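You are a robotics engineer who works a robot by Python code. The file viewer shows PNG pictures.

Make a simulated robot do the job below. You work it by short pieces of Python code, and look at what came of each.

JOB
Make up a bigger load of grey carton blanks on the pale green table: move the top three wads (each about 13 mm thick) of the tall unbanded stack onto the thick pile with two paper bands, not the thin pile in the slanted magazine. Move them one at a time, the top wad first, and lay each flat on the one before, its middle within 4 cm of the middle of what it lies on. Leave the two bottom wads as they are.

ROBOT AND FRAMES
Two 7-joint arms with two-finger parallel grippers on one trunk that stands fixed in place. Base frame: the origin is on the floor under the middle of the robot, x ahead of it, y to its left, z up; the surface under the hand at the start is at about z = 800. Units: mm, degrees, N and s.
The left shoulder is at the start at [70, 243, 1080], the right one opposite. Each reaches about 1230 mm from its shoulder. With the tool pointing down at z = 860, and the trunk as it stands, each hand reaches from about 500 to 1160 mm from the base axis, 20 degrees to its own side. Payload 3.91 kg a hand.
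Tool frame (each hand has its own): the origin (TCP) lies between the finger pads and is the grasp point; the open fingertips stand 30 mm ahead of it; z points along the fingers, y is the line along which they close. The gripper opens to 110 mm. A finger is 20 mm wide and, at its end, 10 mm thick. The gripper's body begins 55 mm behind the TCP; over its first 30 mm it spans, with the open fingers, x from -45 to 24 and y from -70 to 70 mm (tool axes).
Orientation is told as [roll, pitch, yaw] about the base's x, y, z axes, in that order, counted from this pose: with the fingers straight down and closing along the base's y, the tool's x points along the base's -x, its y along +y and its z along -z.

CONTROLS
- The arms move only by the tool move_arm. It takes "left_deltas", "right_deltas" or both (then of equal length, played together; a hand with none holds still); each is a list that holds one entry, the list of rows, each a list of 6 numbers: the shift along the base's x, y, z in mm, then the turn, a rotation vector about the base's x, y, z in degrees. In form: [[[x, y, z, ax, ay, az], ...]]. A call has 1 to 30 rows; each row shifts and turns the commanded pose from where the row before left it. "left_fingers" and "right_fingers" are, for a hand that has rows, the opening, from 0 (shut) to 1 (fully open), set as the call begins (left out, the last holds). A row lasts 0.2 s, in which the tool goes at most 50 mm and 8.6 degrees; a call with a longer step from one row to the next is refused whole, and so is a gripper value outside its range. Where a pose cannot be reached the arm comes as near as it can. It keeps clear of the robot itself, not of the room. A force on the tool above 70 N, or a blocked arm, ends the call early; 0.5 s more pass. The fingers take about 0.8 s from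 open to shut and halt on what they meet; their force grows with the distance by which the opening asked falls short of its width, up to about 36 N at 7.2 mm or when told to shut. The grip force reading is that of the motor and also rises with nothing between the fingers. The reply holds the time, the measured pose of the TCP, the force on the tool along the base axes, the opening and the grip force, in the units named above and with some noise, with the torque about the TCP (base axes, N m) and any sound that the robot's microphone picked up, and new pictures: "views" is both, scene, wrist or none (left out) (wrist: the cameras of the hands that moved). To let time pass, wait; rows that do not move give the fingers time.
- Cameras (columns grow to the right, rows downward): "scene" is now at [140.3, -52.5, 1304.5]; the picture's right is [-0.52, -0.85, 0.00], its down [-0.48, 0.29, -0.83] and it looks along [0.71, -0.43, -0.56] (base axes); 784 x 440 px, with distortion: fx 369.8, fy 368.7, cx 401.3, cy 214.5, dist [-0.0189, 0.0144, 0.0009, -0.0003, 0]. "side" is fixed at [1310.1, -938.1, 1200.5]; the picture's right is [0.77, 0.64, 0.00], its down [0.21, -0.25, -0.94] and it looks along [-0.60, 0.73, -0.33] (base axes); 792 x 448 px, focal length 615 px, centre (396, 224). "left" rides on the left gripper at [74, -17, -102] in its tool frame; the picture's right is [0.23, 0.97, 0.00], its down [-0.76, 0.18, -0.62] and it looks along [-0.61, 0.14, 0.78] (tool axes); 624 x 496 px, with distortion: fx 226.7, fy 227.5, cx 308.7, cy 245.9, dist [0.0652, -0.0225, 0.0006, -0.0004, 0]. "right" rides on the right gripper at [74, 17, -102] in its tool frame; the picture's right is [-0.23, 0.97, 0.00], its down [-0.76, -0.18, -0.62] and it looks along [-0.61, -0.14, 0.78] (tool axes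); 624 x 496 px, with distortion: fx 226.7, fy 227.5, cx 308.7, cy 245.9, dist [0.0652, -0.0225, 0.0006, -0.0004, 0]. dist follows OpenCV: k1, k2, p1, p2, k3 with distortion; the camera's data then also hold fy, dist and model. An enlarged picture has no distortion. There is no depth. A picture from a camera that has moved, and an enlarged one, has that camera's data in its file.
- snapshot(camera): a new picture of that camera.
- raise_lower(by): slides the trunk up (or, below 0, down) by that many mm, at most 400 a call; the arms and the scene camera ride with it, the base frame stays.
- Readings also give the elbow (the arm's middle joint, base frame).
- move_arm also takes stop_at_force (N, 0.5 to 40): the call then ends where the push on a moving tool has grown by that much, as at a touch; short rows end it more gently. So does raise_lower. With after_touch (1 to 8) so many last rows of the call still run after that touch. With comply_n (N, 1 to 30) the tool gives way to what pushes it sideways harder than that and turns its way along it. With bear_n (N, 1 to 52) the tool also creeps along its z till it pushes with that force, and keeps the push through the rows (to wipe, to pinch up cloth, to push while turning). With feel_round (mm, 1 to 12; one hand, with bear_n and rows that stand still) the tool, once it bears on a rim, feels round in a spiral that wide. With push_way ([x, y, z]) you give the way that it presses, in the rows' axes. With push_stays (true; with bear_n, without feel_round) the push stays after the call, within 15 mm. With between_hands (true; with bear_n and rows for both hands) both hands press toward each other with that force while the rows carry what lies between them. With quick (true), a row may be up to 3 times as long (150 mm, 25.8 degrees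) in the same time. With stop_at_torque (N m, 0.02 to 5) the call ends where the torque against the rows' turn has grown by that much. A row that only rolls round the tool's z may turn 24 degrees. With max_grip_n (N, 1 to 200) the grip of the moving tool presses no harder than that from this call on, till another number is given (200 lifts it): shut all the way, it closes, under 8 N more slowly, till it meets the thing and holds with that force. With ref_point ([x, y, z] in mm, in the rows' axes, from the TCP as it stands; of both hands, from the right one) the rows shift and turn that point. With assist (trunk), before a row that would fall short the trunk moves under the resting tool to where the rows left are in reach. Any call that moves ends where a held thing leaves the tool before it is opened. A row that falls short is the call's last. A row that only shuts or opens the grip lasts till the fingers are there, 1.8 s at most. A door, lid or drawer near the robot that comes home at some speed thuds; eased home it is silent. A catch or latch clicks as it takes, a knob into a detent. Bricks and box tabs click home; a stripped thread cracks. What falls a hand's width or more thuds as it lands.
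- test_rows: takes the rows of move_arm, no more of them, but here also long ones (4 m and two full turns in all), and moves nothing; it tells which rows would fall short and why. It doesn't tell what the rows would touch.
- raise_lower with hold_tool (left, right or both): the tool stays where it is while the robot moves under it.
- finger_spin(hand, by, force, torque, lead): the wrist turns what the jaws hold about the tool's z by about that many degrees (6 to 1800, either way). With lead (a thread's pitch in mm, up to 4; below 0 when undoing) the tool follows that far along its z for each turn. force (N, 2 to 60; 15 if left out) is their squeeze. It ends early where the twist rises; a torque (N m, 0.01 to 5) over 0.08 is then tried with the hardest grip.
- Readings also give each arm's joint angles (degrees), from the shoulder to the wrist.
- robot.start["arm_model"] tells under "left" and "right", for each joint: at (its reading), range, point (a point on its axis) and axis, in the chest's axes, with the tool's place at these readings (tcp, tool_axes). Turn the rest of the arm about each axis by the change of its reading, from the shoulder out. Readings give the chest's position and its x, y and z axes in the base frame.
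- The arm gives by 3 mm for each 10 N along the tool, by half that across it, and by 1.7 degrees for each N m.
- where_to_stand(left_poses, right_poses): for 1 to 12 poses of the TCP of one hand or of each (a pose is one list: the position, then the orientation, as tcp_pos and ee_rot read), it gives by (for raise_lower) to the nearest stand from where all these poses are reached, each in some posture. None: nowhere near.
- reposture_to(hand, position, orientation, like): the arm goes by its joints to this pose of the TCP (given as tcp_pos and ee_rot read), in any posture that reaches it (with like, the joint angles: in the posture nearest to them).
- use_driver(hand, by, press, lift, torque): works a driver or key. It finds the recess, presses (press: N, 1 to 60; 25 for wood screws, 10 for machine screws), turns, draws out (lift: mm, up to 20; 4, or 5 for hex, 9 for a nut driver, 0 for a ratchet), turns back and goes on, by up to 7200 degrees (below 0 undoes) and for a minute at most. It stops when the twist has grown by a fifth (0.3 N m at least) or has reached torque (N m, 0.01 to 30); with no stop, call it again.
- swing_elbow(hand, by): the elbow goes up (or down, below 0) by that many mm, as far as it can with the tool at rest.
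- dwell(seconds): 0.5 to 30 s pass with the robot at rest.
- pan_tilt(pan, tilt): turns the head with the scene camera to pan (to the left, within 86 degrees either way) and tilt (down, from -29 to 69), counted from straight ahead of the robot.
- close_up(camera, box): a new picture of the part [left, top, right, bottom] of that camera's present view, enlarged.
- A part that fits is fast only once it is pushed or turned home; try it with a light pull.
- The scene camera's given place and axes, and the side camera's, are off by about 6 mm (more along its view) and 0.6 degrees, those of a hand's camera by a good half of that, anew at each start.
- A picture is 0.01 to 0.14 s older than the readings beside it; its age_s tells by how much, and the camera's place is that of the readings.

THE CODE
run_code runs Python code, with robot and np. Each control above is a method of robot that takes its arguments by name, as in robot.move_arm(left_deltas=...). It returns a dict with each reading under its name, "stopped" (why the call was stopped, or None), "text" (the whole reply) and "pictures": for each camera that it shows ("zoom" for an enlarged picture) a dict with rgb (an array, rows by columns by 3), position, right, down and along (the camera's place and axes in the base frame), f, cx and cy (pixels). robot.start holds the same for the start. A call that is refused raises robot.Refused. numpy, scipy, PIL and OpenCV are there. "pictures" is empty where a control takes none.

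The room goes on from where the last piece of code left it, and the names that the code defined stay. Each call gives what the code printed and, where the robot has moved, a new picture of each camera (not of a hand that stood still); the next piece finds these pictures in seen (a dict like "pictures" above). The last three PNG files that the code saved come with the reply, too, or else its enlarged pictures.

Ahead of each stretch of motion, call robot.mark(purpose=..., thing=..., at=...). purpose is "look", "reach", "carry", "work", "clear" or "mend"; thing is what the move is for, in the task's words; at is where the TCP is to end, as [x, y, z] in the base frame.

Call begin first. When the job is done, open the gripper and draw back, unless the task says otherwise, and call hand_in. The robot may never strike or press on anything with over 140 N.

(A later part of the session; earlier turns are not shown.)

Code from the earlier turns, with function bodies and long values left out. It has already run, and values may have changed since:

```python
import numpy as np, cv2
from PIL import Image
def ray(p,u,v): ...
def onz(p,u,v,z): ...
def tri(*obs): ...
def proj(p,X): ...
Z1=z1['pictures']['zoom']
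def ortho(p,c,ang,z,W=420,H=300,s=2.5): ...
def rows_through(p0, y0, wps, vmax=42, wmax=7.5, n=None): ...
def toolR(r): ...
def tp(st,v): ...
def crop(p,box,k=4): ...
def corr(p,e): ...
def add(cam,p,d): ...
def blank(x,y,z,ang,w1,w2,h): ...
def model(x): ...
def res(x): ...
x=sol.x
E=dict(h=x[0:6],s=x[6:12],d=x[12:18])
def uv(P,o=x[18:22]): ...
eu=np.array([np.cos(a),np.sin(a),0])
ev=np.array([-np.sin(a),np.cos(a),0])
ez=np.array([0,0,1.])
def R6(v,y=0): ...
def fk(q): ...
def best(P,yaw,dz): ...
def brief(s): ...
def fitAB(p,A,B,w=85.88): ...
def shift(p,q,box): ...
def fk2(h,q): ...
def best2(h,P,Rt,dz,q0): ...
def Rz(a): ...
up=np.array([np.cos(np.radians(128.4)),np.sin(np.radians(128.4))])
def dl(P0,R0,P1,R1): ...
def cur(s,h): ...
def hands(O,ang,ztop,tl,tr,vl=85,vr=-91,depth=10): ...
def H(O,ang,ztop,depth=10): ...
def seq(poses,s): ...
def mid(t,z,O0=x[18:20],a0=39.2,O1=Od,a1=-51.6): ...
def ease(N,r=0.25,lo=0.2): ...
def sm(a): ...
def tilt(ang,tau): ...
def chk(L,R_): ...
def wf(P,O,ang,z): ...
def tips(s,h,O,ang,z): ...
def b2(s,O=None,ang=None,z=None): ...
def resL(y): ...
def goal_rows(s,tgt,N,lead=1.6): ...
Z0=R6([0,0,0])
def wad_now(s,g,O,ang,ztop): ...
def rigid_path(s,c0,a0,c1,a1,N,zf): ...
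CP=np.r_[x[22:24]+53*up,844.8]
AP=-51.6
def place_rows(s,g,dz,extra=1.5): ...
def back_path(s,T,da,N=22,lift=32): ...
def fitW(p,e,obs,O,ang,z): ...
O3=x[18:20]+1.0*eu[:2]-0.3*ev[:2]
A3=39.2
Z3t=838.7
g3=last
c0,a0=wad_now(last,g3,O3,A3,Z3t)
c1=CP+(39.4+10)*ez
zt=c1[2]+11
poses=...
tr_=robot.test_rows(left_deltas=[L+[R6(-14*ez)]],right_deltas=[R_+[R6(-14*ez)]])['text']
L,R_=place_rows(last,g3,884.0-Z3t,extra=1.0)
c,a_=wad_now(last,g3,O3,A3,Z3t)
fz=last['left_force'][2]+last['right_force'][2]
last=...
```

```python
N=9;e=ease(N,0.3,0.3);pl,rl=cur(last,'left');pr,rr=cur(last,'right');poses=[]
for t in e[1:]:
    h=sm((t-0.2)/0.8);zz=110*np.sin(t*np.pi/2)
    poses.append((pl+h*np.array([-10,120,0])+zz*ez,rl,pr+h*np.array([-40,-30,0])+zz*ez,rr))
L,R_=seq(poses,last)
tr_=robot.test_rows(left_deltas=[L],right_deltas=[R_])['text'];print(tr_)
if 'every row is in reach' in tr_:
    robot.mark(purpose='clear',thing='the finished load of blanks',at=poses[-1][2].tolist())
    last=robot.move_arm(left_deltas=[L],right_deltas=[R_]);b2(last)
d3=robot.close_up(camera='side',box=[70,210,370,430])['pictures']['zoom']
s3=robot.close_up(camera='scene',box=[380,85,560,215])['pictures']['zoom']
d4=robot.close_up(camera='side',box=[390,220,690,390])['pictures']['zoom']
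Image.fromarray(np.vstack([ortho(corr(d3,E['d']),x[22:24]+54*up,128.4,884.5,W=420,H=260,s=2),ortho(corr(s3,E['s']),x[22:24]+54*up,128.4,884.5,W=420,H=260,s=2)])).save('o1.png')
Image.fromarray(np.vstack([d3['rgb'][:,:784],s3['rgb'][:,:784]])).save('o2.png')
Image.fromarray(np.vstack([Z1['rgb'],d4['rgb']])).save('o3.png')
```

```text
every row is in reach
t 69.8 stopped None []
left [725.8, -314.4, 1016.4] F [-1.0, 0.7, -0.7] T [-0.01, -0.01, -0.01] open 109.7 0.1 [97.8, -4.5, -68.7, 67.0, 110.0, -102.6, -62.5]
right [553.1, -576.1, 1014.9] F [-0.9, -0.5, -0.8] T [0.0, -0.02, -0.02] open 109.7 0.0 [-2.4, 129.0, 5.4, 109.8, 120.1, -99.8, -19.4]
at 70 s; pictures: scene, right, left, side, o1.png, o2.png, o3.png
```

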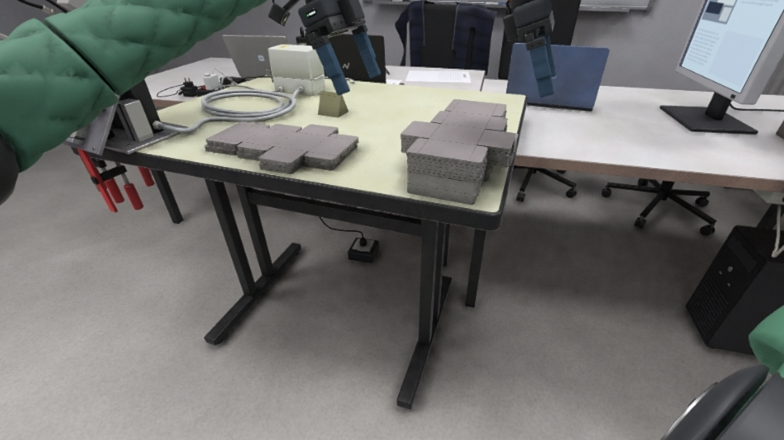

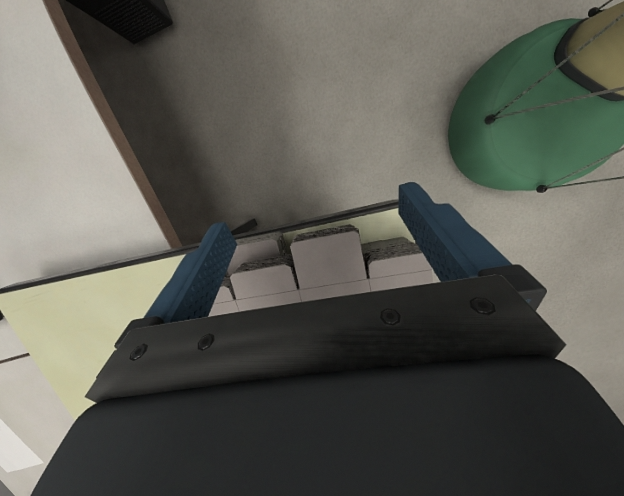

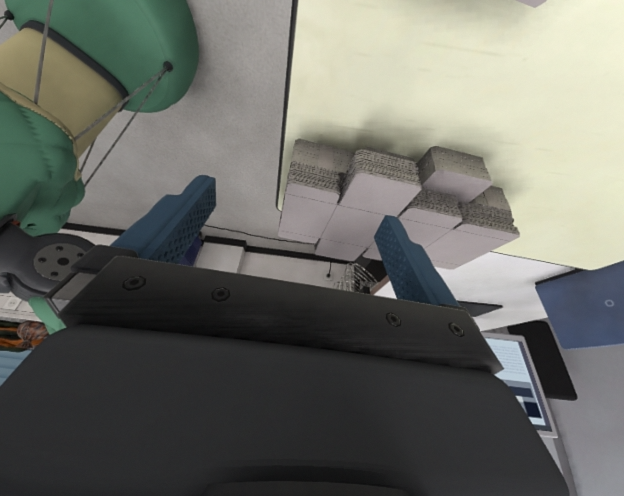

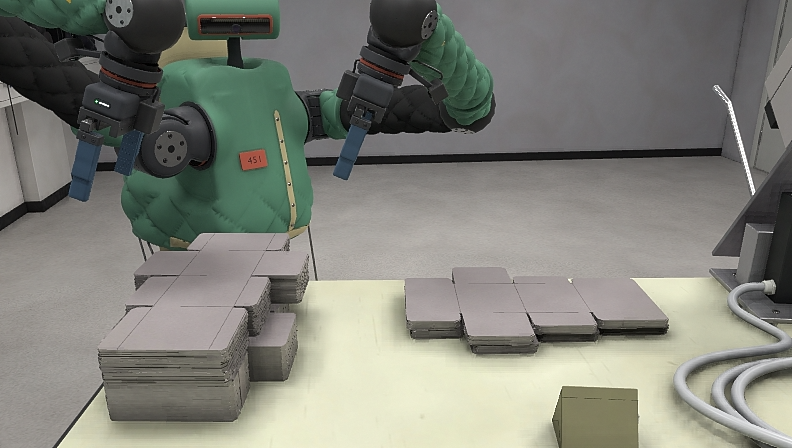

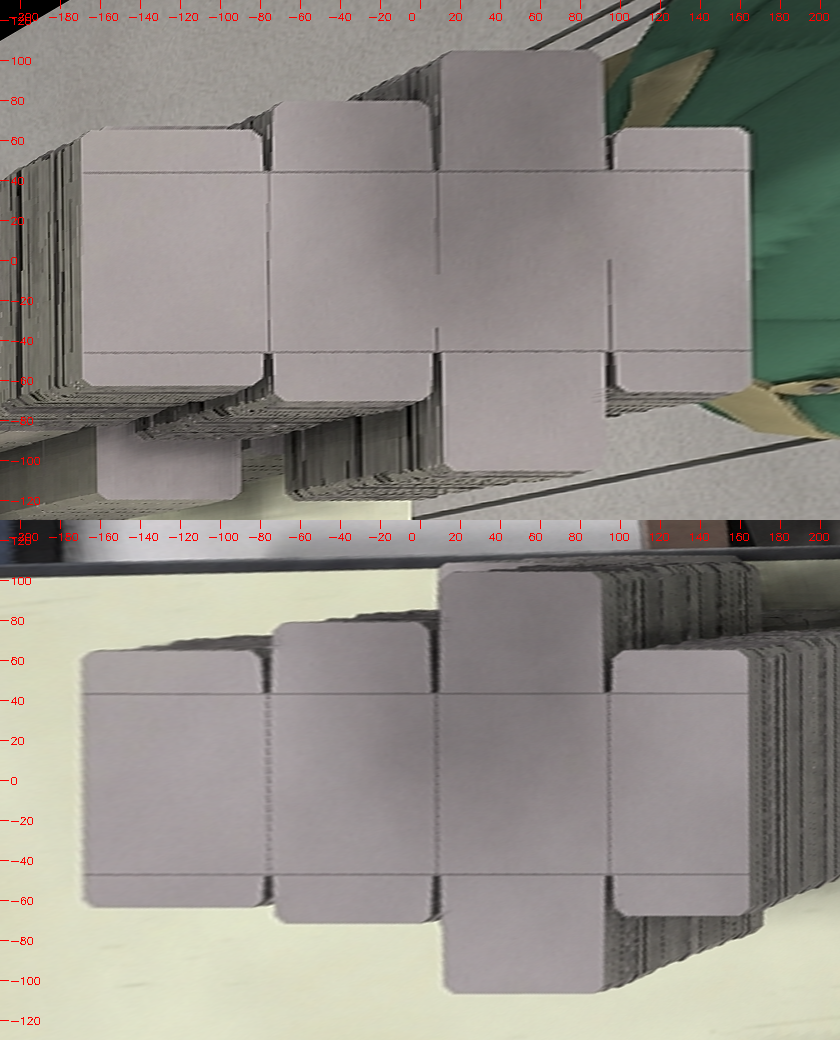

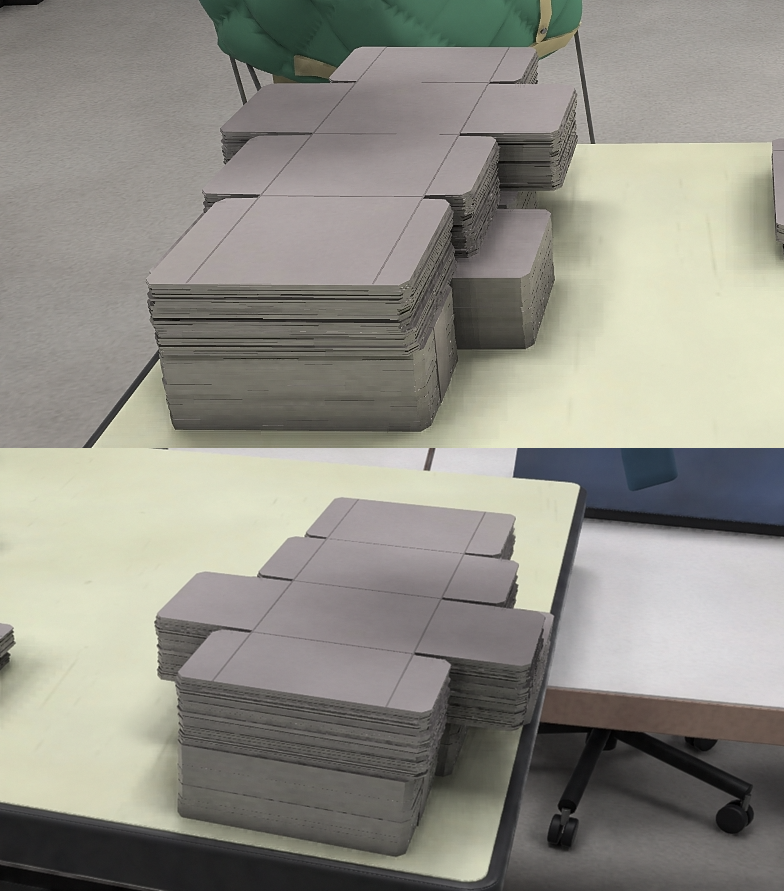

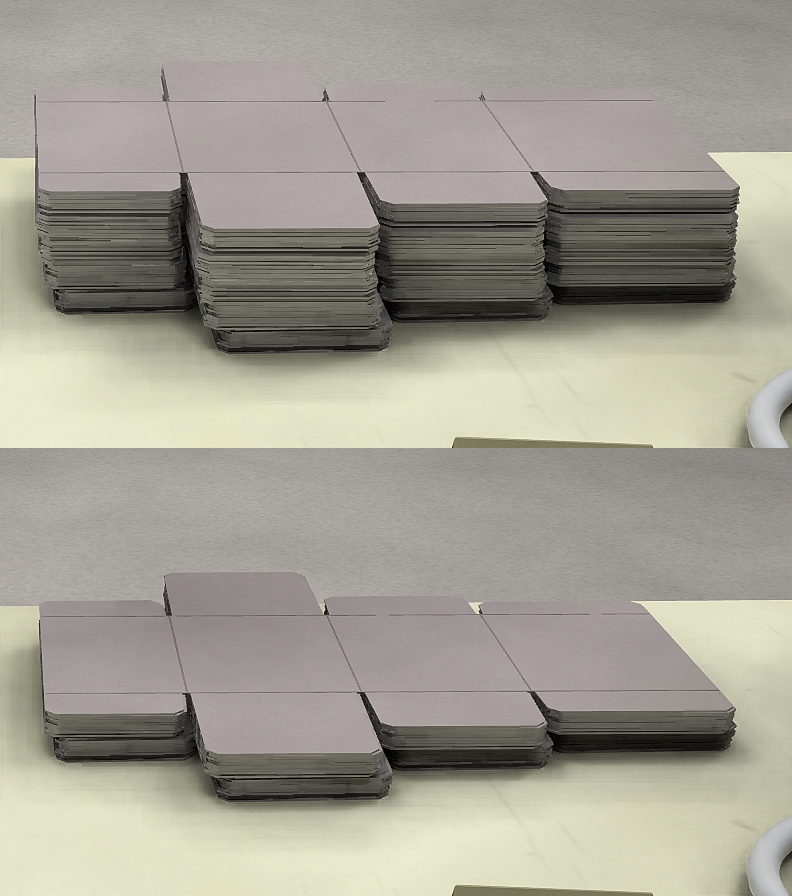

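Request:
hand_in()

```text
Handed in.
```

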